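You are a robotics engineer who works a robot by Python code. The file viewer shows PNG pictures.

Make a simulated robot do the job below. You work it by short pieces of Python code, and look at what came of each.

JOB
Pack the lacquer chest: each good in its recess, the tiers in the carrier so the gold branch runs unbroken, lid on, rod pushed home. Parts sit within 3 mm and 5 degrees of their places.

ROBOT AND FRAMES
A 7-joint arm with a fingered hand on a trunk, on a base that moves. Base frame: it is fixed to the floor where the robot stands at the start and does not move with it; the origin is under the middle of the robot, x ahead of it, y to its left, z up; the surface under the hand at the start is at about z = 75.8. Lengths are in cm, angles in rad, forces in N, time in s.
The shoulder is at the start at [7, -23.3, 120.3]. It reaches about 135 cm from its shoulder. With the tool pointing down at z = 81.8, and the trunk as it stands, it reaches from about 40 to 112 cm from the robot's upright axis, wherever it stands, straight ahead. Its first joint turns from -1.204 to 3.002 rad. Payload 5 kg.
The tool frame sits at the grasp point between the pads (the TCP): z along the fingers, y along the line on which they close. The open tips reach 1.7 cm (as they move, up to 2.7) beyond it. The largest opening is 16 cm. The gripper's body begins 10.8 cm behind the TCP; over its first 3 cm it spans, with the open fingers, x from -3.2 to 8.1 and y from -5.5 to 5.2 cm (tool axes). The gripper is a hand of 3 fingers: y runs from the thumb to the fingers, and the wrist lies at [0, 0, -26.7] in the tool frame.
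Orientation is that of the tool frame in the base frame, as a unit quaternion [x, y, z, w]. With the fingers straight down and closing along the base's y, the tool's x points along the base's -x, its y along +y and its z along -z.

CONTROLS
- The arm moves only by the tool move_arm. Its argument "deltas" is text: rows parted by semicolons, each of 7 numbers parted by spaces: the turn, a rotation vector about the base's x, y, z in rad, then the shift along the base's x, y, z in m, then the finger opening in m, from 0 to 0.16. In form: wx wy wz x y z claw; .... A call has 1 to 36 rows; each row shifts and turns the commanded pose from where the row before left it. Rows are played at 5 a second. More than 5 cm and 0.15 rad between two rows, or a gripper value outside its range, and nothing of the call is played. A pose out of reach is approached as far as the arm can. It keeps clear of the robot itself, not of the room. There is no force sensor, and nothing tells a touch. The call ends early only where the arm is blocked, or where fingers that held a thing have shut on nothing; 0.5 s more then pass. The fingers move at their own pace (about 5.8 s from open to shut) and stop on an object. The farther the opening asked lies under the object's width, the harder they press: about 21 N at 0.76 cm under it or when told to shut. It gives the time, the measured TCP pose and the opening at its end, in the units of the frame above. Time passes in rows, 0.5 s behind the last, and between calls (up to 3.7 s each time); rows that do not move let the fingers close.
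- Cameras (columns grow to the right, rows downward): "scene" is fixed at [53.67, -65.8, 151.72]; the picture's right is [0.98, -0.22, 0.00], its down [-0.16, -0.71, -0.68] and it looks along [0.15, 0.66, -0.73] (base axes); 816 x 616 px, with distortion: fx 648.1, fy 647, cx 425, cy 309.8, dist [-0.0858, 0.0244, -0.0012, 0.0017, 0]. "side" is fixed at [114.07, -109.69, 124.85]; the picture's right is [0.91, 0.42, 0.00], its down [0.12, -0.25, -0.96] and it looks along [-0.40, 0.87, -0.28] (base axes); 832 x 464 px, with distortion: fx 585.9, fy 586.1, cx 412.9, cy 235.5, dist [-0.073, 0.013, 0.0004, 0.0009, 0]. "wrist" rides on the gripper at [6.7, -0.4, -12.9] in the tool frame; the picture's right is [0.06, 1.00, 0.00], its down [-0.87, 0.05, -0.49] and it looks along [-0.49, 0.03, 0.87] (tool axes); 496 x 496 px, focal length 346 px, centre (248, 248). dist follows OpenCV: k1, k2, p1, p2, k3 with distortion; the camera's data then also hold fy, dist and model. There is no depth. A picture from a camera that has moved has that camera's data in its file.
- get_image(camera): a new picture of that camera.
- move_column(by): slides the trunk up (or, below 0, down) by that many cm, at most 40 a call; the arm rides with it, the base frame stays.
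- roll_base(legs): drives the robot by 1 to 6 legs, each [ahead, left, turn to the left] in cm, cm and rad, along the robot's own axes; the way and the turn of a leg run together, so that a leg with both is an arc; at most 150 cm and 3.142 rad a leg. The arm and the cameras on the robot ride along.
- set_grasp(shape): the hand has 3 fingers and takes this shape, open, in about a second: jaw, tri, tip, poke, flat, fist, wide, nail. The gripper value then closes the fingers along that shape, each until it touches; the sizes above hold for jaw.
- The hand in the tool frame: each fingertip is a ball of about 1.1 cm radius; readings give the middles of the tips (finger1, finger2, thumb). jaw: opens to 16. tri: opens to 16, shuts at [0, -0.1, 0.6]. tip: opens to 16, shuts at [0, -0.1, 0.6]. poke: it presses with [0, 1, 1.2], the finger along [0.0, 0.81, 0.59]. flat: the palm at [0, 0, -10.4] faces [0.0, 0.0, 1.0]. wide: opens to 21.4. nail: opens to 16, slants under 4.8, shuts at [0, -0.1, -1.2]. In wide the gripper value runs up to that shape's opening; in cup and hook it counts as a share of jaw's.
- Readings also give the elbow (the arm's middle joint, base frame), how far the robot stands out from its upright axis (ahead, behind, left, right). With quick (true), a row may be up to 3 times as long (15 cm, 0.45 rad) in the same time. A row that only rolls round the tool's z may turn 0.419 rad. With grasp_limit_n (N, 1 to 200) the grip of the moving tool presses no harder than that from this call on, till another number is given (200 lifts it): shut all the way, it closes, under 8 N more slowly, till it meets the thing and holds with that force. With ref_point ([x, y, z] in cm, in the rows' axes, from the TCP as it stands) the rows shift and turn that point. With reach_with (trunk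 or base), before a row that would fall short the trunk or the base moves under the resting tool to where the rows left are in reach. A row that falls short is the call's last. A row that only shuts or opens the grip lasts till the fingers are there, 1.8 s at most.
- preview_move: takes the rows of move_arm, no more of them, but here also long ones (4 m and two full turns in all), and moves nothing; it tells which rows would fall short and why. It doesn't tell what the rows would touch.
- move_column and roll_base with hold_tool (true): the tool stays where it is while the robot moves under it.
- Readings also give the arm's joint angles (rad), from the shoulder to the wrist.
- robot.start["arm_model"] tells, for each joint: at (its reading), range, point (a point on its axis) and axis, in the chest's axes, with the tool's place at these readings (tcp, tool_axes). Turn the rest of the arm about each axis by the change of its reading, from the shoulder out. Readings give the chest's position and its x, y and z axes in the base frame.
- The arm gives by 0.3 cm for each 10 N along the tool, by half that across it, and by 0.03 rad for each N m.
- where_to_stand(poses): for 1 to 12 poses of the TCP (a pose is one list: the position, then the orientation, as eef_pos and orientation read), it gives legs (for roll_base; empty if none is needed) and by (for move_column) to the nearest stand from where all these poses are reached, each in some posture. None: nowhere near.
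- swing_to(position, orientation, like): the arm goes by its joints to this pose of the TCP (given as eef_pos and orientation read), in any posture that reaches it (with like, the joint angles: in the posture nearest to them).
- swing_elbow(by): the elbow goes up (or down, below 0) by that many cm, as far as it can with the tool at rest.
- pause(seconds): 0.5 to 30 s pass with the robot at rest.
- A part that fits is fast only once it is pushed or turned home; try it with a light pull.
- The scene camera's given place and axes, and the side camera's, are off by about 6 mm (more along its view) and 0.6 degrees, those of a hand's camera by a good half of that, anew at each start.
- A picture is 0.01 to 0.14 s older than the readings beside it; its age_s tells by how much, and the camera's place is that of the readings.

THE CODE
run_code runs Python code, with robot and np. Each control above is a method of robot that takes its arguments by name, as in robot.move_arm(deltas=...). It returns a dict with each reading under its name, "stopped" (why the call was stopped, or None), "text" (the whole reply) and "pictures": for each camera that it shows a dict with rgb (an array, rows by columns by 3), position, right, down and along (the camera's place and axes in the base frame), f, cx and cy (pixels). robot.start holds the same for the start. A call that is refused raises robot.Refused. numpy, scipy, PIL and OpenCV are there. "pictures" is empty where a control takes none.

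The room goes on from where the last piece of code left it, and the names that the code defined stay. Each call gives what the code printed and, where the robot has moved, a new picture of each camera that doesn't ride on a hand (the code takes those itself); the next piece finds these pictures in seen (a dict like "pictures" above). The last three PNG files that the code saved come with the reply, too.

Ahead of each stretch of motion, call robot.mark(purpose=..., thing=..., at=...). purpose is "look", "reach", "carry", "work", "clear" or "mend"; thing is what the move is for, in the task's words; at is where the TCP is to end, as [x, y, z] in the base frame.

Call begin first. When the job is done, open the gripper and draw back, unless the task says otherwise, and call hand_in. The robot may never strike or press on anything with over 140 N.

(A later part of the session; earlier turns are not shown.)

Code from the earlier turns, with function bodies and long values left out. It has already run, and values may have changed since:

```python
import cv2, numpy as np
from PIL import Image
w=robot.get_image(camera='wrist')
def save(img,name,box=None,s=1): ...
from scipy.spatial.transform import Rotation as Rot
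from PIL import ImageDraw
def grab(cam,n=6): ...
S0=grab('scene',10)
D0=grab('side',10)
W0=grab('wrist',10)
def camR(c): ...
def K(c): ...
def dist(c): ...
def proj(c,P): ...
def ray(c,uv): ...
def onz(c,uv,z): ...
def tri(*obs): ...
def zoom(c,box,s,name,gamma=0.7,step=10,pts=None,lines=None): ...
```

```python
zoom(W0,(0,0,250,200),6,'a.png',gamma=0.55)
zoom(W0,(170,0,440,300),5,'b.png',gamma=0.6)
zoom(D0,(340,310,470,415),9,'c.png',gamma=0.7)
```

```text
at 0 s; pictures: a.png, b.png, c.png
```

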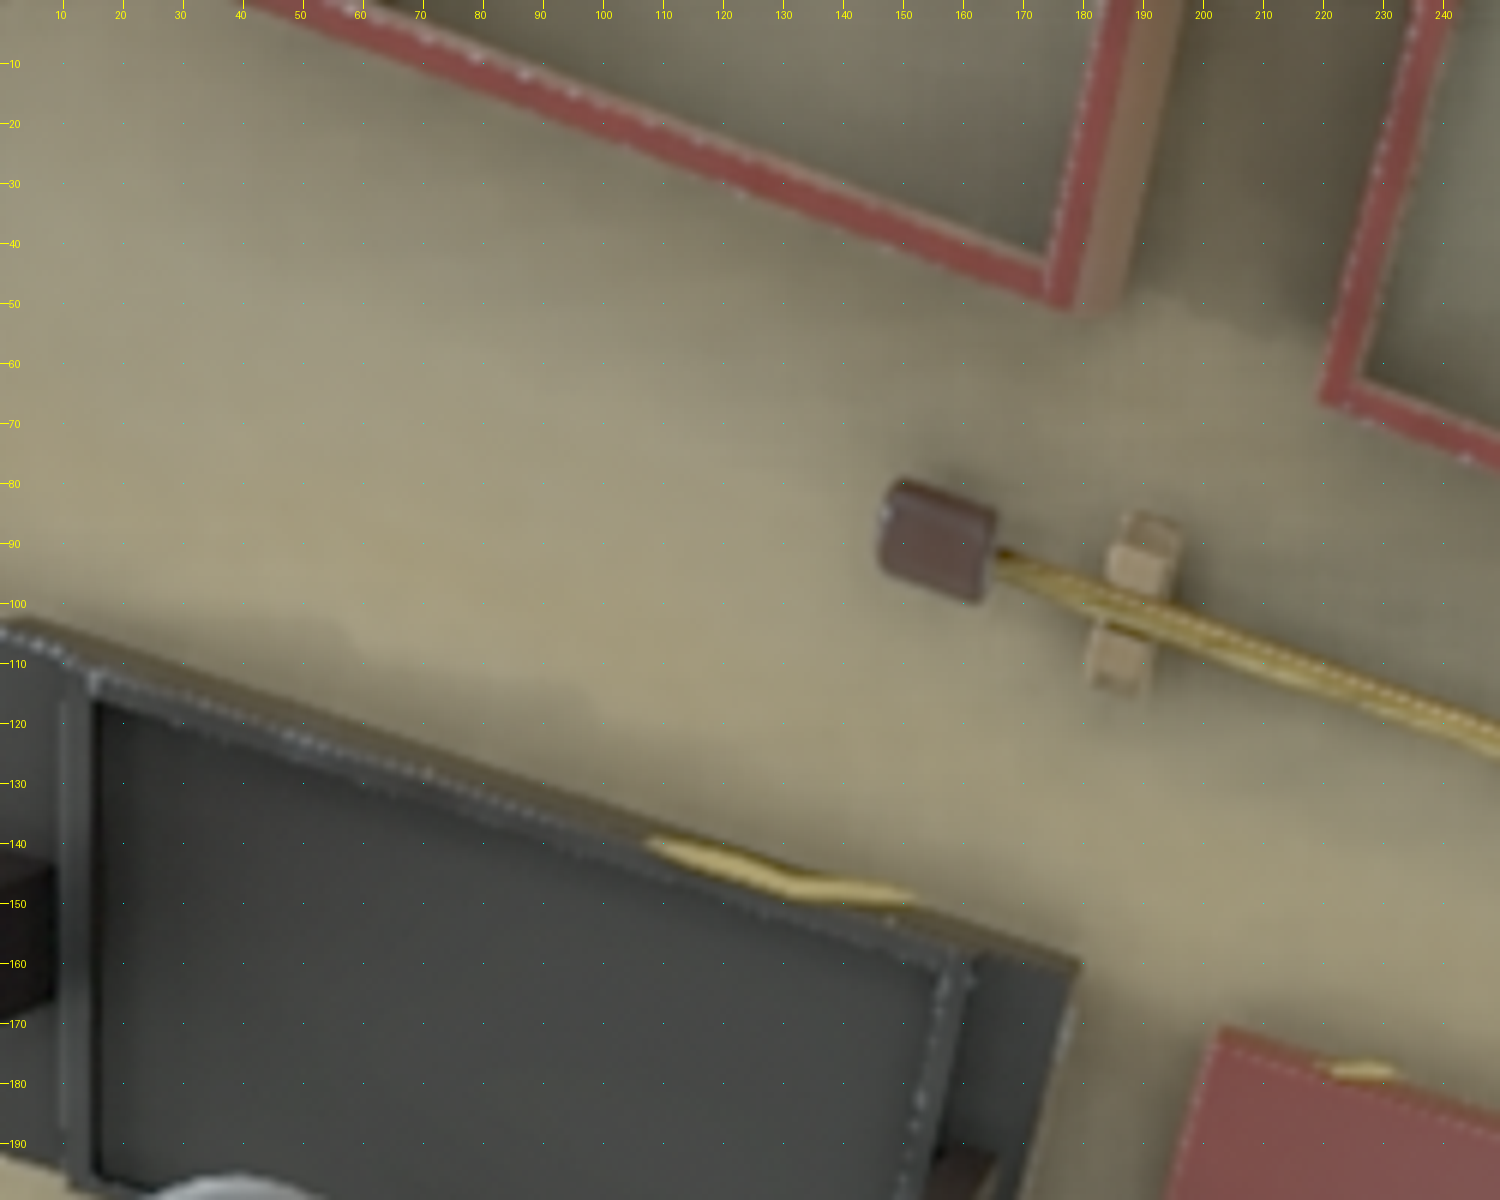

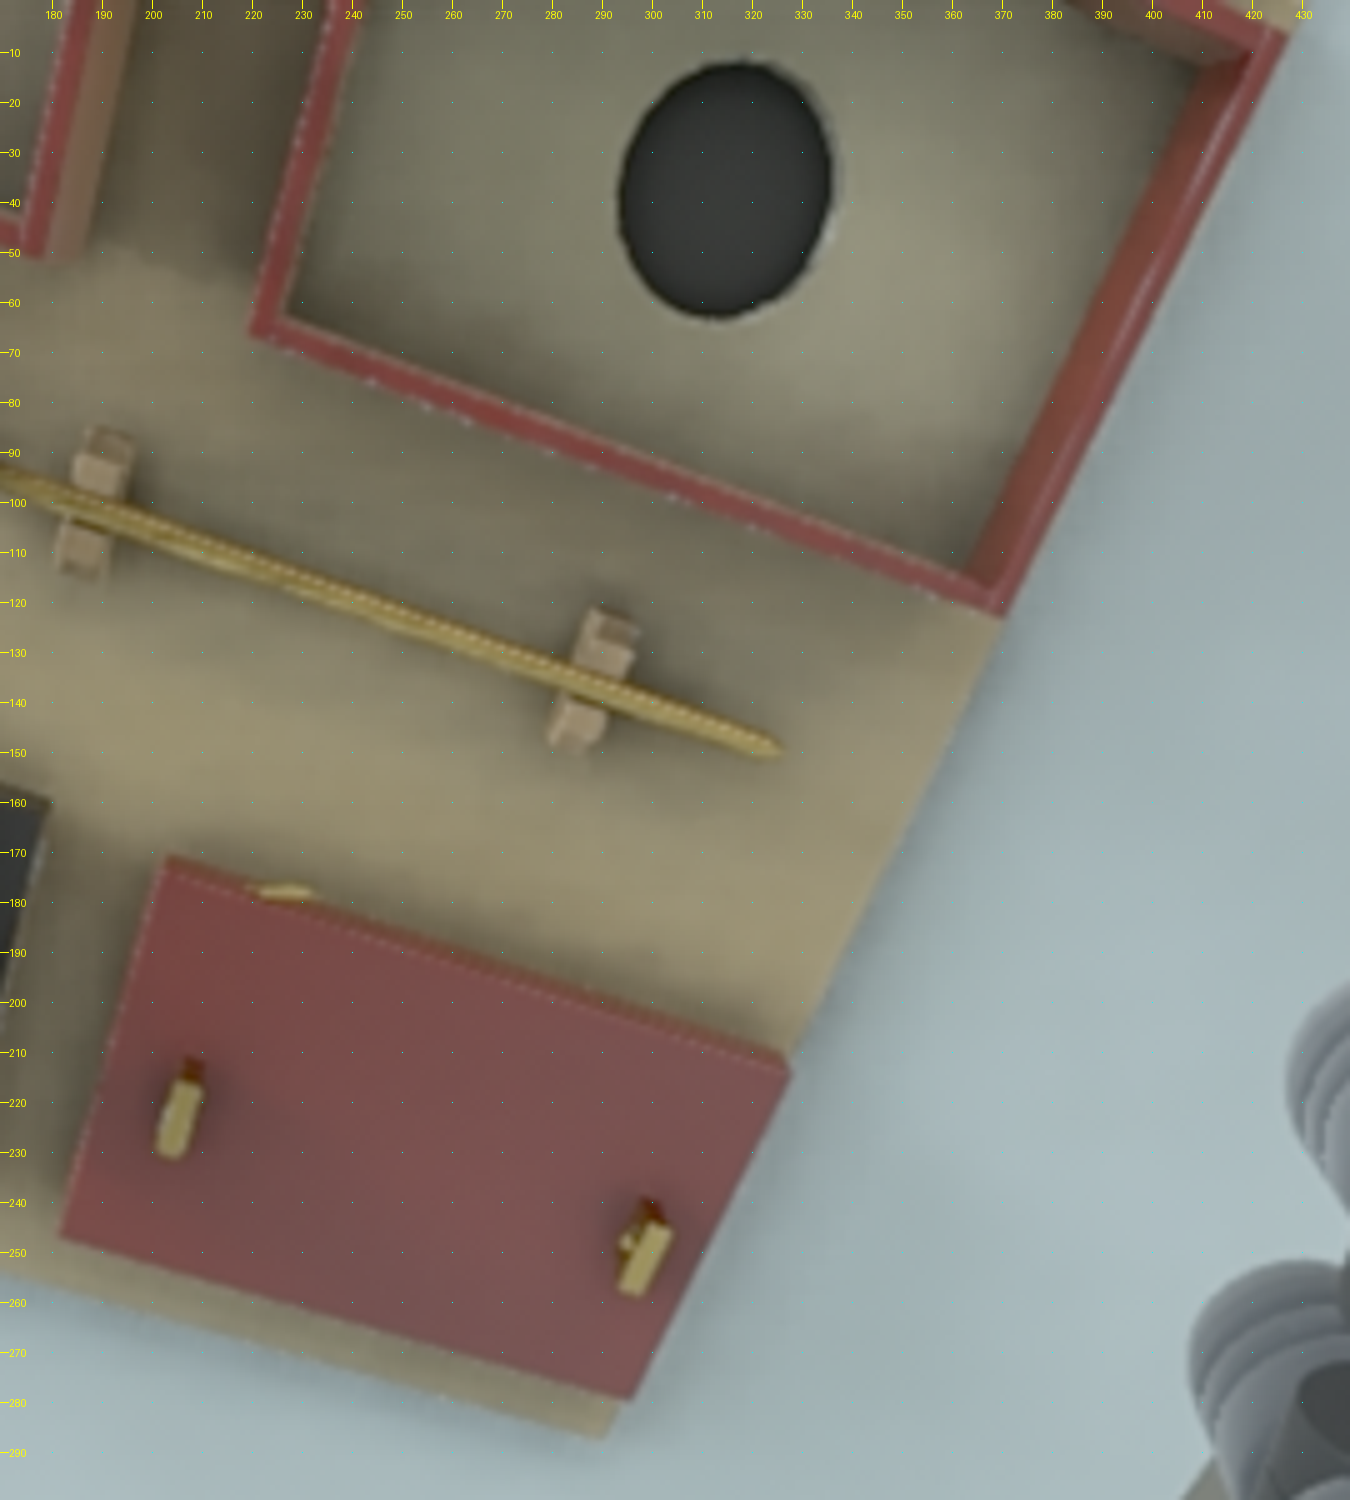

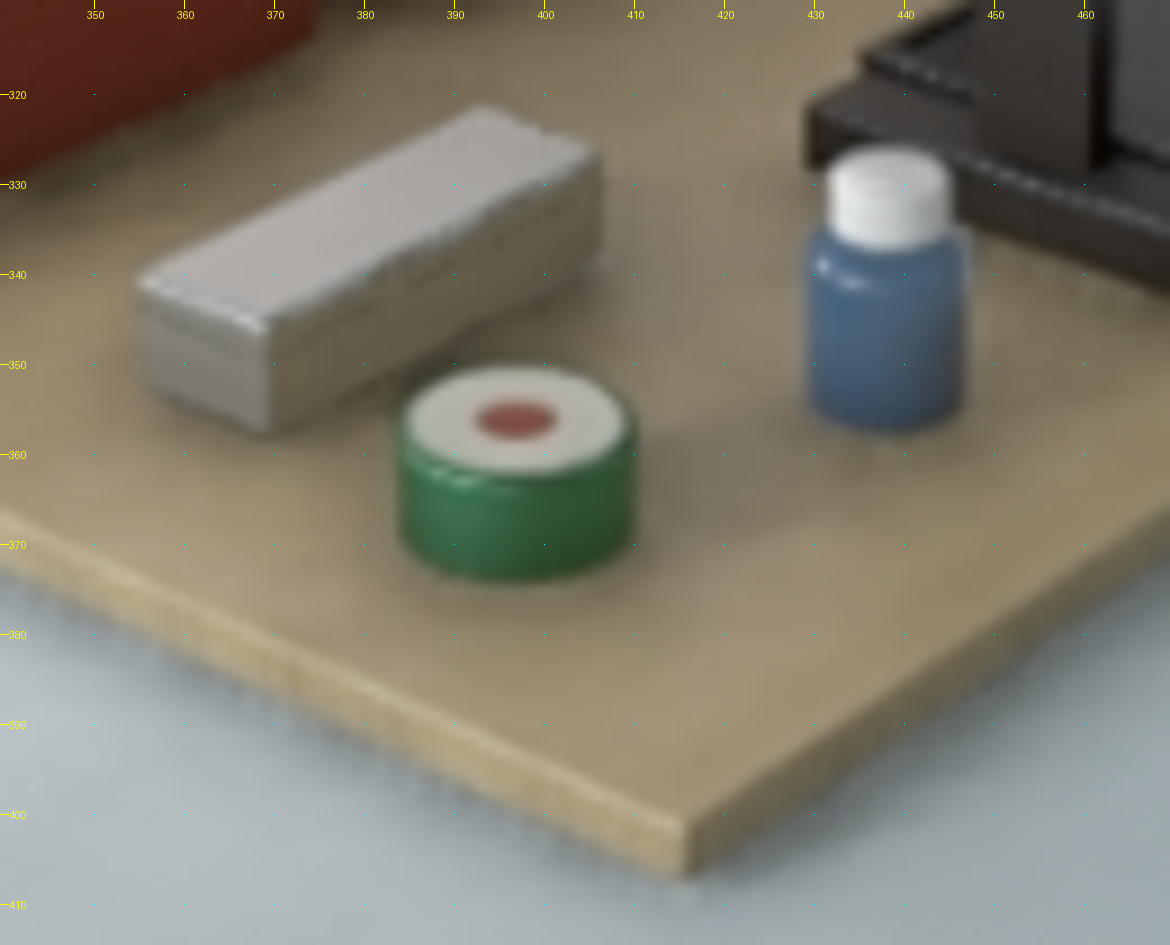

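```python
def zz(box,s): return lambda X,Y:(box[0]+X/s-0.5,box[1]+Y/s-0.5)
obs={}
def add(name,cam,uv): obs.setdefault(name,{})[cam]=np.array(uv)
f=zz((285,360),7)
for n,p in {'At-+':(222,91),'At++':(799,108),'At--':(80,903),'At+-':(738,926),'Ab--':(128,1058),'Ab+-':(749,1086),'Mt--':(50,1152)}.items(): add(n,'S',f(*p))
f=zz((315,185),6)
for n,p in {'Ct-+':(230,60),'Ct++':(596,66),'Ct--':(164,444),'Ct+-':(571,454),'Bt-+':(141,520),'Bt++':(564,531),'Bt--':(55,1028),'Bt+-':(527,1041),'Bb+-':(527,1160),'Mt-+':(199,132),'rodtip':(741,183)}.items(): add(n,'S',f(*p))
f=zz((255,235),7)
for n,p in {'At--':(98,441),'At+-':(373,549),'At++':(838,358),'At-+':(566,277),'Ab+-':(384,763),'Ab--':(116,643),'Ab++':(840,548),'Bt--':(671,291),'Bt+-':(938,370),'Bt++':(1297,217),'Bt-+':(1036,151),'Bb+-':(942,516),'Bb++':(1293,350),'Ct--':(1113,153),'Mt--':(42,674)}.items(): add(n,'D',f(*p))
f=zz((465,130),5)
for n,p in {'Lt-+':(71,367),'Lt--':(82,689),'Lb--':(82,716),'hole+':(315,363),'hole-':(375,842),'Kt--':(96,1279),'Kt+-':(484,1288),'Kt-+':(79,758),'Kb--':(95,1306),'Kb+-':(477,1317)}.items(): add(n,'S',f(*p))
f=zz((445,370),7)
for n,p in {'tin':(603,786),'cap':(703,318),'Mt+-':(1102,1153),'Xt-+':(93,327),'Xt++':(271,330),'Xt--':(96,802),'Xt+-':(289,807)}.items(): add(n,'S',f(*p))
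f=zz((415,155),7)
for n,p in {'hole+':(674,434),'hole-':(290,579),'Lt-+':(842,773),'Lt++':(1134,845),'Lt+-':(886,995),'Lt--':(579,914),'Lb+-':(886,1038),'Kt--':(103,1168),'Kt+-':(437,1285),'Kb+-':(437,1330),'Kb--':(103,1213),'Kt++':(832,1032),'Ct++':(530,657),'Mt++':(1217,918),'rodtip':(597,764),'eye+':(957,795),'eye-':(768,900)}.items(): add(n,'D',f(*p))
f=zz((340,310),9)
for n,p in {'tin':(516,420),'cap':(889,172),'Mt+-':(683,826),'Xt--':(136,281),'Xt+-':(266,326),'Xt++':(603,150),'Xt-+':(484,103)}.items(): add(n,'D',f(*p))
f=zz((0,0),6)
for n,p in {'Bt++':(1073,311),'Kt-+':(1078,978)}.items(): add(n,'W0',f(*p))
f=zz((170,0),5)
for n,p in {'Ct+-':(248,336),'Ct++':(1004,620),'Ct-+':(1288,35),'rodtip':(783,752),'Lt--':(162,871),'Lt-+':(793,1074),'Lt++':(632,1401),'Lt+-':(59,1236),'Mt++':(603,1441)}.items(): add(n,'W0',f(*p))
cams={'S':S0,'D':D0,'W0':W0}
P={}
for n,o in sorted(obs.items()):
    if len(o)>1:
        P[n],e=tri(*[(cams[c],uv) for c,uv in o.items()]); print(n,P[n],list(o),e)
```

```text
Ab+- [ 57.203 -30.88   77.392] ['S', 'D'] [array([-0.4,  0.7]), array([ 0.4, -0.2])]
Ab-- [ 46.634 -28.207  77.56 ] ['S', 'D'] [array([-0.6,  1. ]), array([ 0.7, -0.3])]
At++ [ 61.564 -14.49   83.456] ['S', 'D'] [array([ 0.2, -0.4]), array([-0.3,  0.2])]
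At+- [ 57.257 -30.89   83.364] ['S', 'D'] [array([-0.4,  0.7]), array([ 0.5, -0.3])]
At-+ [ 50.923 -11.787  83.424] ['S', 'D'] [array([-0.,  0.]), array([ 0., -0.])]
At-- [ 46.686 -28.351  83.555] ['S', 'D'] [array([-0.7,  1.1]), array([ 0.7, -0.3])]
Bb+- [ 62.703 -10.462  77.279] ['S', 'D'] [array([ 0.3, -0.5]), array([-0.3,  0.2])]
Bt++ [67.614  4.629 82.735] ['S', 'D', 'W0'] [array([5.5, 0.4]), array([-0.7, -0.5]), array([ 2.4, -8.2])]
Bt+- [ 62.769 -10.64   81.963] ['S', 'D'] [array([ 0.1, -0.2]), array([-0.1,  0.1])]
Bt-+ [56.433  8.709 81.968] ['S', 'D'] [array([ 0.7, -1.1]), array([-0.7,  0.5])]
Bt-- [52.189 -7.89  81.891] ['S', 'D'] [array([ 0., -0.]), array([-0.,  0.])]
Ct++ [72.859 24.287 81.923] ['S', 'D', 'W0'] [array([6.4, 1.2]), array([-1.5, -0.7]), array([ 5.8, -6.9])]
Ct+- [68.507  8.251 82.139] ['S', 'W0'] [array([ 5.2, -0.4]), array([ 1.5, -9.6])]
Ct-+ [62.348 26.903 81.978] ['S', 'W0'] [array([6.1, 1.2]), array([  7.9, -14.3])]
Ct-- [57.455 12.709 80.857] ['S', 'D'] [array([ 0.6, -1. ]), array([-0.6,  0.5])]
Kb+- [ 84.097 -17.487  76.672] ['S', 'D'] [array([ 0.4, -0.7]), array([-0.5,  0.4])]
Kb-- [ 73.558 -14.839  76.831] ['S', 'D'] [array([ 0.4, -0.7]), array([-0.5,  0.3])]
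Kt+- [ 84.08  -17.458  77.966] ['S', 'D'] [array([ 0.3, -0.5]), array([-0.3,  0.3])]
Kt-+ [78.751  3.656 79.928] ['S', 'W0'] [array([ 4.1, -1.4]), array([ 0.3, -6.1])]
Kt-- [ 73.515 -14.816  78.141] ['S', 'D'] [array([ 0.5, -0.8]), array([-0.6,  0.4])]
Lt++ [95.27  19.273 79.588] ['D', 'W0'] [array([-0.6,  0.4]), array([0.3, 1.1])]
Lt+- [90.87   3.417 79.518] ['D', 'W0'] [array([-0.2,  0.1]), array([0.1, 0.3])]
Lt-+ [84.363 22.391 79.835] ['S', 'D', 'W0'] [array([6.6, 1. ]), array([-2.7, -0.8]), array([ 4.9, -3.5])]
Lt-- [80.11   6.562 79.569] ['S', 'D', 'W0'] [array([6.4, 0.5]), array([-1.9, -1.2]), array([ 3.4, -5. ])]
Mt++ [98.123 19.024 77.586] ['D', 'W0'] [array([-0.6,  0.4]), array([0.3, 1.1])]
Mt+- [ 81.674 -38.577  76.349] ['S', 'D'] [array([-0.3,  0.7]), array([ 0.5, -0.3])]
Mt-- [ 45.016 -29.363  76.818] ['S', 'D'] [array([-0.8,  1.4]), array([ 0.9, -0.4])]
Xt++ [ 71.613 -20.689  79.314] ['S', 'D'] [array([-0.,  0.]), array([ 0., -0.])]
Xt+- [ 69.162 -30.371  79.261] ['S', 'D'] [array([-0.2,  0.3]), array([ 0.2, -0.1])]
Xt-+ [ 68.394 -19.831  79.345] ['S', 'D'] [array([ 0.3, -0.5]), array([-0.4,  0.2])]
Xt-- [ 65.867 -29.528  79.167] ['S', 'D'] [array([-0.4,  0.7]), array([ 0.4, -0.3])]
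cap [ 78.993 -23.467  81.414] ['S', 'D'] [array([ 0.2, -0.3]), array([-0.2,  0.2])]
hole+ [83.754  2.334 95.821] ['S', 'D'] [array([ 1.3, -2.1]), array([-1.2,  1.2])]
hole- [ 78.976 -15.957  95.817] ['S', 'D'] [array([ 0.8, -1.4]), array([-0.8,  0.7])]
rodtip [76.423 20.764 79.612] ['S', 'D', 'W0'] [array([6.4, 1.6]), array([-1.7, -1.1]), array([ 5. , -5.4])]
tin [ 74.782 -31.014  78.835] ['S', 'D'] [array([-0.2,  0.4]), array([ 0.3, -0.2])]
at 0 s; pictures: none, as the robot has not moved
```

```python
from scipy.spatial.transform import Slerp
YAW=-0.248
RB=Rot.from_euler('z',YAW).as_matrix()
def B(p): return np.array(p,float)@RB.T      # board-aligned (u,v,z) -> base
def U(p): return np.array(p,float)@RB
R0=Rot.from_quat([0,1,0,0])
def ori(yaw=0,tilt=0,roll=0):
    # yaw about z from board axes; tilt>0: fingers point to +u ; roll about u
    return Rot.from_euler('z',YAW)*Rot.from_euler('x',roll)*Rot.from_euler('y',-tilt)*Rot.from_euler('z',yaw)*R0
st={'r':robot.start,'p':np.array(robot.start['eef_pos'],float),'R':Rot.from_quat(robot.start['orientation']),'w':16.0}
def plan(wps,v=3.0,wv=0.12,blend=0.35,ease=True):
    # wps: list of (pos_uvz or None, Rot or None, width or None)
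    ps=[st['p']];Rs=[st['R']];ws=[st['w']]
    for p,R,w in wps:
        ps.append(ps[-1] if p is None else B(p));Rs.append(Rs[-1] if R is None else R);ws.append(ws[-1] if w is None else w)
    T=[0]
    for i in range(1,len(ps)):
        T.append(T[-1]+max(np.linalg.norm(ps[i]-ps[i-1])/v,(Rs[i]*Rs[i-1].inv()).magnitude()/wv,abs(ws[i]-ws[i-1])/0.6,0.3))
    T=np.array(T);ps=np.array(ps);sl=Slerp(T,Rot.concatenate(Rs))
    n=int(np.ceil(T[-1]+(2 if ease else 0)))
    sp=np.ones(n)
    if ease and n>=4: sp[0]=sp[-1]=0.33;sp[1]=sp[-2]=0.7
    t=np.minimum(np.cumsum(sp)/sp.sum()*T[-1],T[-1])
    lin=lambda x:np.array([np.interp(x,T,ps[:,k]) for k in range(3)])
    out=[]
    for x in t:
        p=lin(x)
        for i in range(1,len(T)-1):
            b=blend*min(T[i]-T[i-1],T[i+1]-T[i])
            if b>0 and abs(x-T[i])<b:
                s=(x-T[i]+b)/(2*b); p=(1-s)**2*lin(T[i]-b)+2*s*(1-s)*ps[i]+s*s*lin(T[i]+b)
        out.append((p,sl(x),float(np.interp(x,T,ws))))
    return out
def rows(seq):
    p,R=st['p'],st['R'];o=[]
    for q,Q,w in seq:
        o.append(' '.join('%.5f'%a for a in [*(Q*R.inv()).as_rotvec(),*((q-p)/100),w/100]));p,R=q,Q
    return '; '.join(o)
def show(r):
    e=U((Rot.from_quat(r['orientation'])*st['R'].inv()).as_rotvec())
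    print('t',r['clock'],'stopped',r['stopped'],'uvz',U(r['eef_pos']),'cmd',U(st['p']),'rot err',e,'w',r['width'],'\n tips',r['fingertips'],'q',r['joint angles'],'elbow',r['elbow'])
def run(seq,**kw):
    for i in range(0,len(seq),36):
        s=seq[i:i+36]
        r=robot.move_arm(deltas=rows(s),**kw)
        st.update(r=r,p=s[-1][0],R=s[-1][1],w=s[-1][2])
        if r['stopped']:
            print(r['text']);break
    show(r);return r
def go(wps,v=3.0,wv=0.12,blend=0.35,ease=True,**kw): return run(plan(wps,v,wv,blend,ease),**kw)
def prev(wps,**kw): print(robot.preview_move(deltas=rows(plan(wps,**kw)[:36]))['text'])
def prevl(wps): print(robot.preview_move(deltas=rows([(B(p),R,w) for p,R,w in wps]))['text'])
for n in P: print(n,U(P[n]))
print(U(st['p']))
prev([((46,13.7,106.4),ori(0.06),16)])
prevl([((46,13.7,106.4),ori(0.06),16),((72.8,-7.5,90),ori(np.pi/2),6),((72.8,-7.5,78),ori(np.pi/2),6),((57.7,13.7,86),ori(np.pi/2),6),((57.7,35,80),ori(0),6),((54,35,79),ori(0,0.78),6),((54,-7.5,79),ori(0,0.78),6),((77,13.7,80),ori(0,0.78),6),((77,13.7,93),ori(0,0.78),6)])
zoom(S0,(370,0,500,165),6,'a.png');zoom(D0,(430,0,530,175),6,'b.png')
```

```text
Ab+- [ 63.033 -15.894  77.392]
Ab-- [ 52.131 -15.897  77.56 ]
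At++ [63.237  1.065 83.456]
At+- [ 63.088 -15.89   83.364]
At-+ [52.258  1.074 83.424]
At-- [ 52.217 -16.024  83.555]
Bb+- [63.352  5.25  77.279]
Bt++ [64.409 21.085 82.735]
Bt+- [63.46   5.093 81.963]
Bt-+ [52.568 22.295 81.968]
Bt-- [52.529  5.162 81.891]
Ct++ [64.668 41.428 81.923]
Ct+- [64.386 24.815 82.139]
Ct-+ [53.837 41.385 81.978]
Ct-- [52.578 26.424 80.857]
Kb+- [85.817  3.69  76.672]
Kb-- [74.949  3.671 76.831]
Kt+- [85.793  3.715 77.966]
Kt-+ [75.445 22.875 79.928]
Kt-- [74.903  3.682 78.141]
Lt++ [87.624 42.069 79.588]
Lt+- [87.252 25.618 79.518]
Lt-+ [76.286 42.414 79.835]
Lt-- [76.048 26.026 79.569]
Mt++ [90.451 42.528 77.586]
Mt+- [ 88.645 -17.349  76.349]
Mt-- [ 50.846 -17.415  76.818]
Xt++ [74.501 -2.477 79.314]
Xt+- [ 74.501 -12.465  79.261]
Xt-+ [71.17  -2.436 79.345]
Xt-- [ 71.1   -12.456  79.167]
cap [82.336 -3.359 81.414]
hole+ [80.619 22.821 95.821]
hole- [80.476  3.917 95.817]
rodtip [68.988 38.888 79.612]
tin [ 80.107 -11.709  78.835]
[ 69.776  29.366 106.44 ]
every row is in reach
fingertips at the last pose, as now bent (base frame): [[48.1, 11.1, 105.9], [51.0, 10.5, 105.9], [46.2, -7.1, 106.1]]
would fall short: row 6, 7, 8 (row 6: joint 2, 5 at its end (1 is at the shoulder); short by 0.3 cm and 0.07 rad; another posture of the arm reaches the last pose; with reach_with the robot looks for a place from which the rows are in reach)
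fingertips at the last pose, as now bent (base frame): [[79.6, 3.3, 91.6], [81.6, 2.7, 93.7], [76.0, -14.6, 92.8]]
at 0 s; pictures: scene, side, a.png, b.png
```

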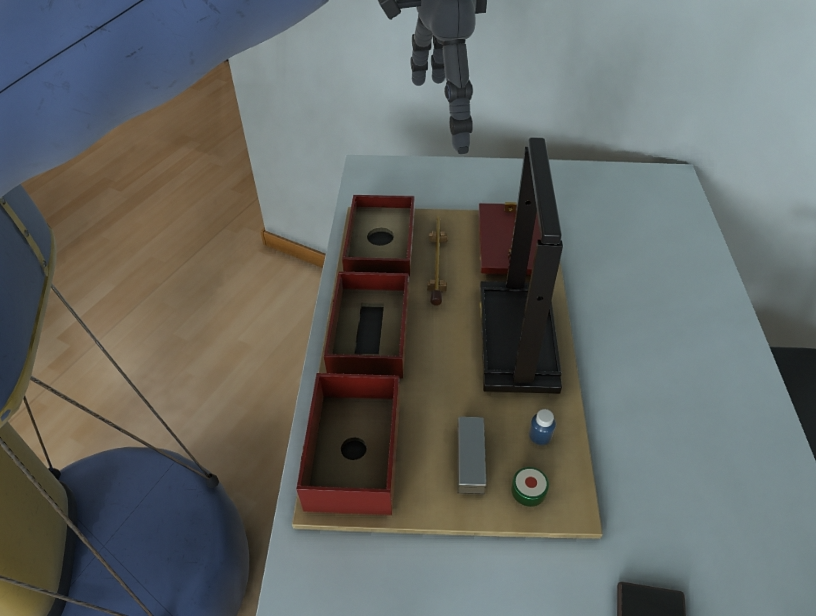

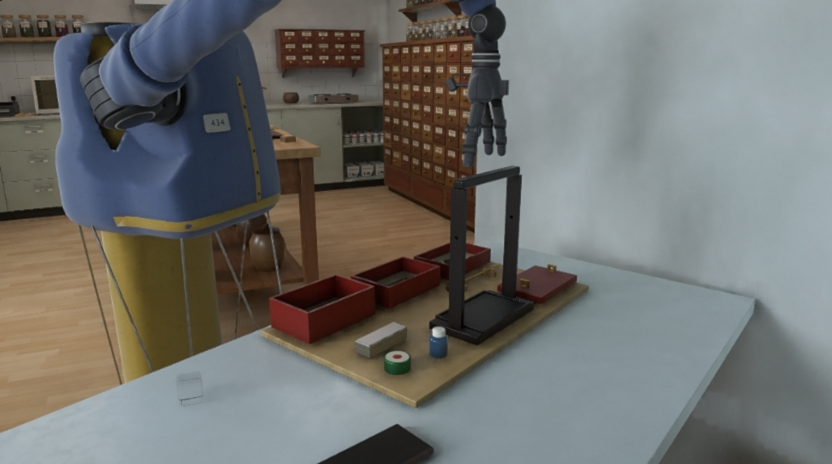

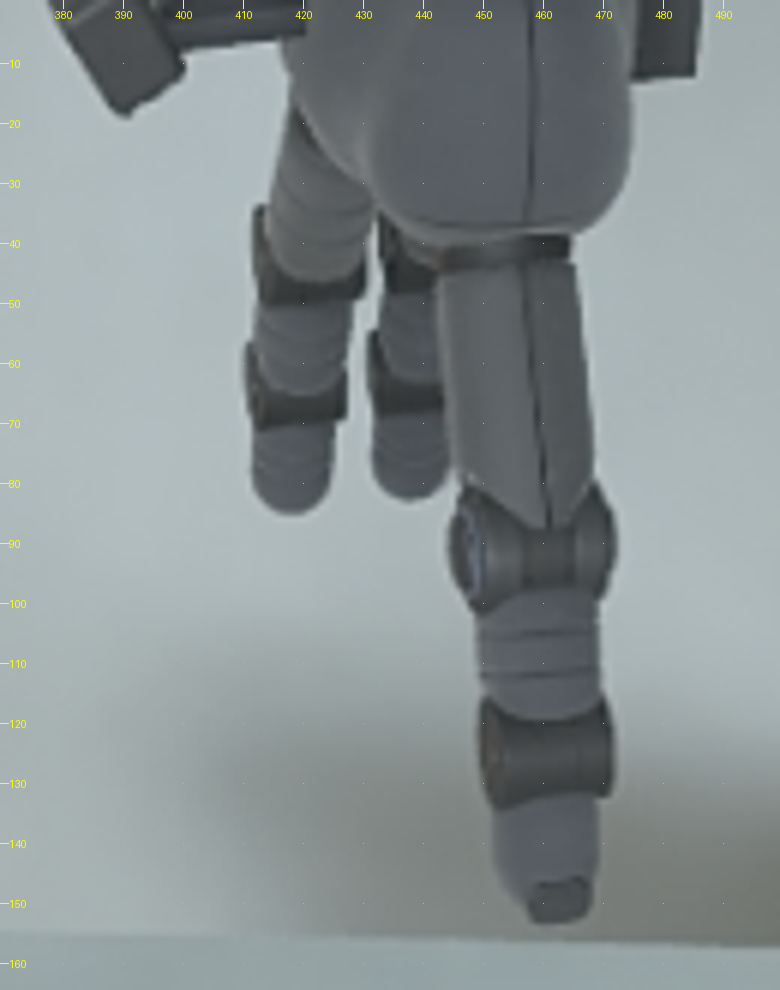

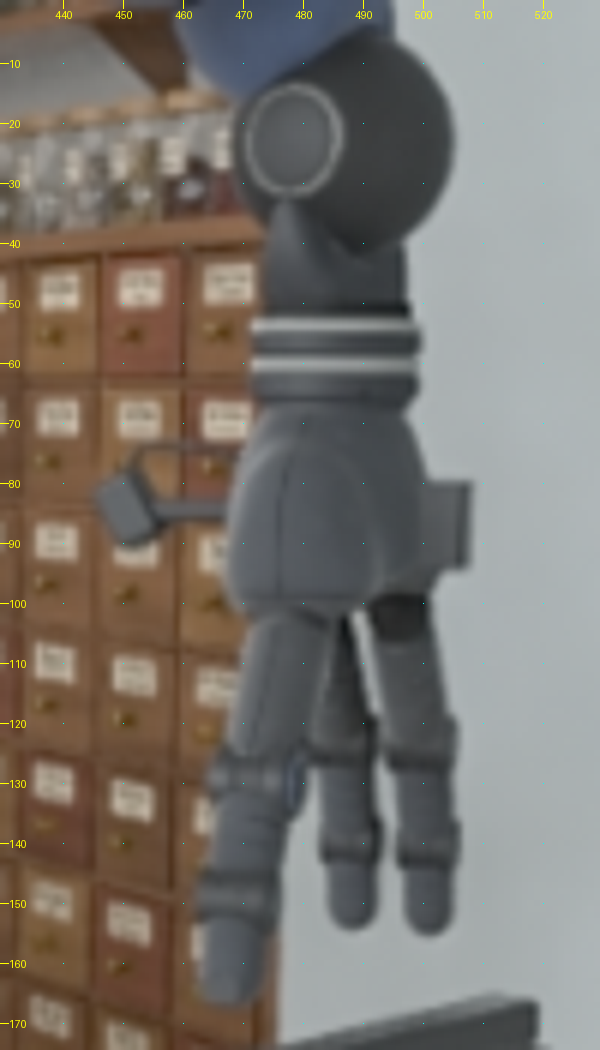

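```python
def mark(purpose,thing,p): robot.mark(purpose=purpose,thing=thing,at=[round(float(a),1) for a in B(p)])
views={}
def snap(name,n=5,fixed=True):
    d={'W':grab('wrist',n),'r':{k:v for k,v in st['r'].items() if k!='pictures'},'cmd':(st['p'].copy(),st['R'])}
    if fixed: d['S']=grab('scene',n);d['D']=grab('side',n)
    views[name]=d;return d
views['v0']={'W':W0,'S':S0,'D':D0,'r':robot.start,'cmd':(st['p'].copy(),st['R'])}
mark('look','gold branch on the tiers',(46,13.7,106.4))
go([((46,13.7,106.4),ori(0.06),16)])
V=snap('v1')
zoom(V['W'],(0,0,496,496),2.5,'a.png',step=20)
```

```text
t 3.6 stopped None uvz [ 46.162  13.731 106.59 ] cmd [ 46.   13.7 106.4] rot err [0.004 0.001 0.008] w 15.98 
 tips [[1.5, 9.09, 0.64], [-1.55, 8.99, 0.6], [-0.03, -9.2, 0.47]] q [2.25, 0.372, -1.735, 2.316, -1.187, 0.517, 2.173] elbow [49.03, -40.24, 153.52]
at 4 s; pictures: scene, side, a.png
```

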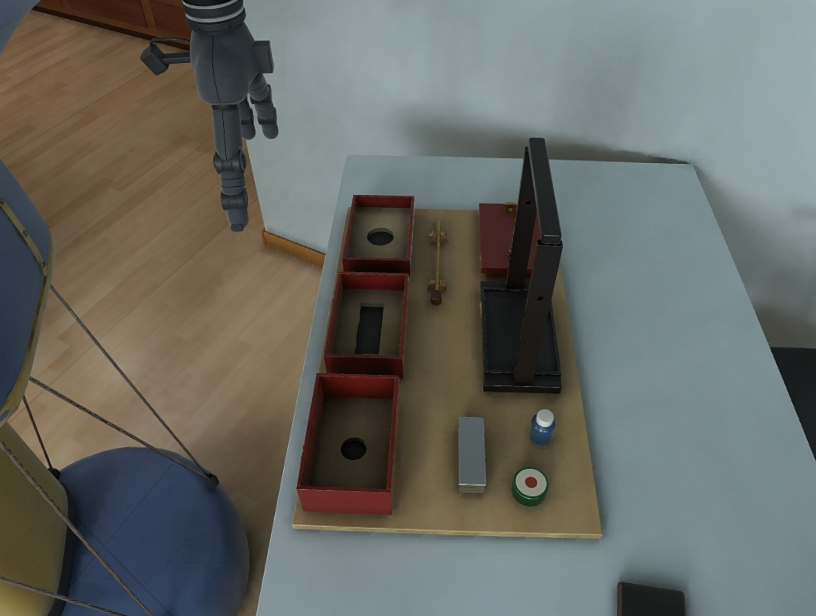

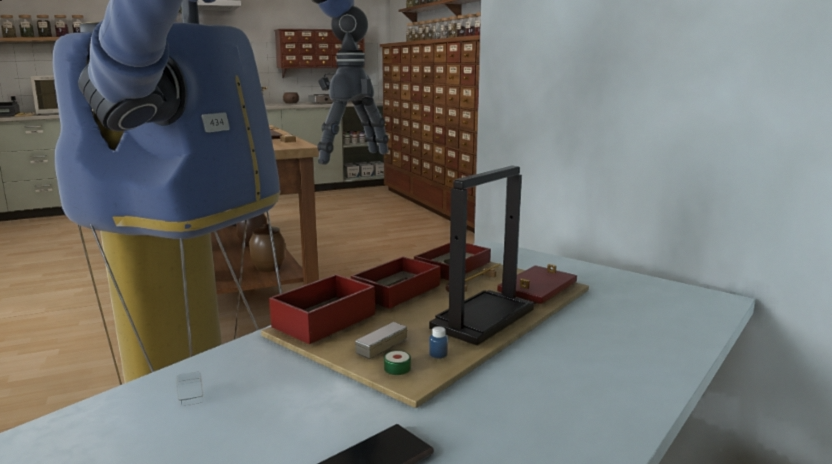

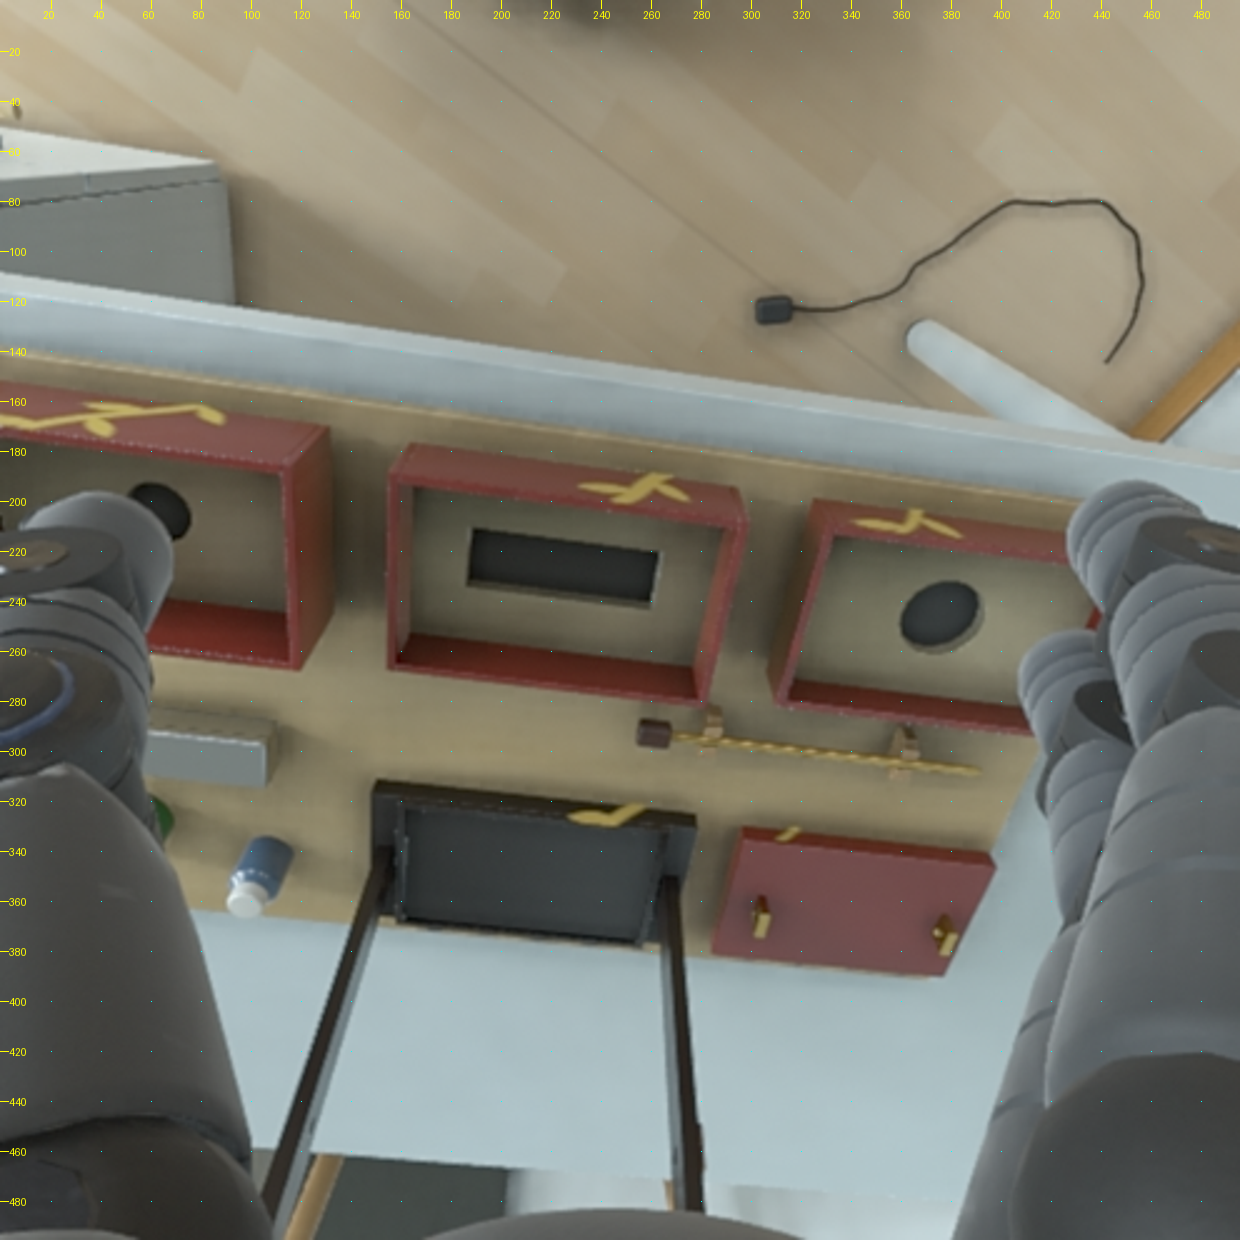

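```python
W1=V['W']
zoom(W1,(0,140,250,330),6,'a.png',gamma=0.7)
zoom(W1,(210,170,460,400),6,'b.png',gamma=0.7)
zoom(W1,(80,295,300,496),6,'c.png',gamma=0.5)
```

```text
at 4 s; pictures: a.png, b.png, c.png
```

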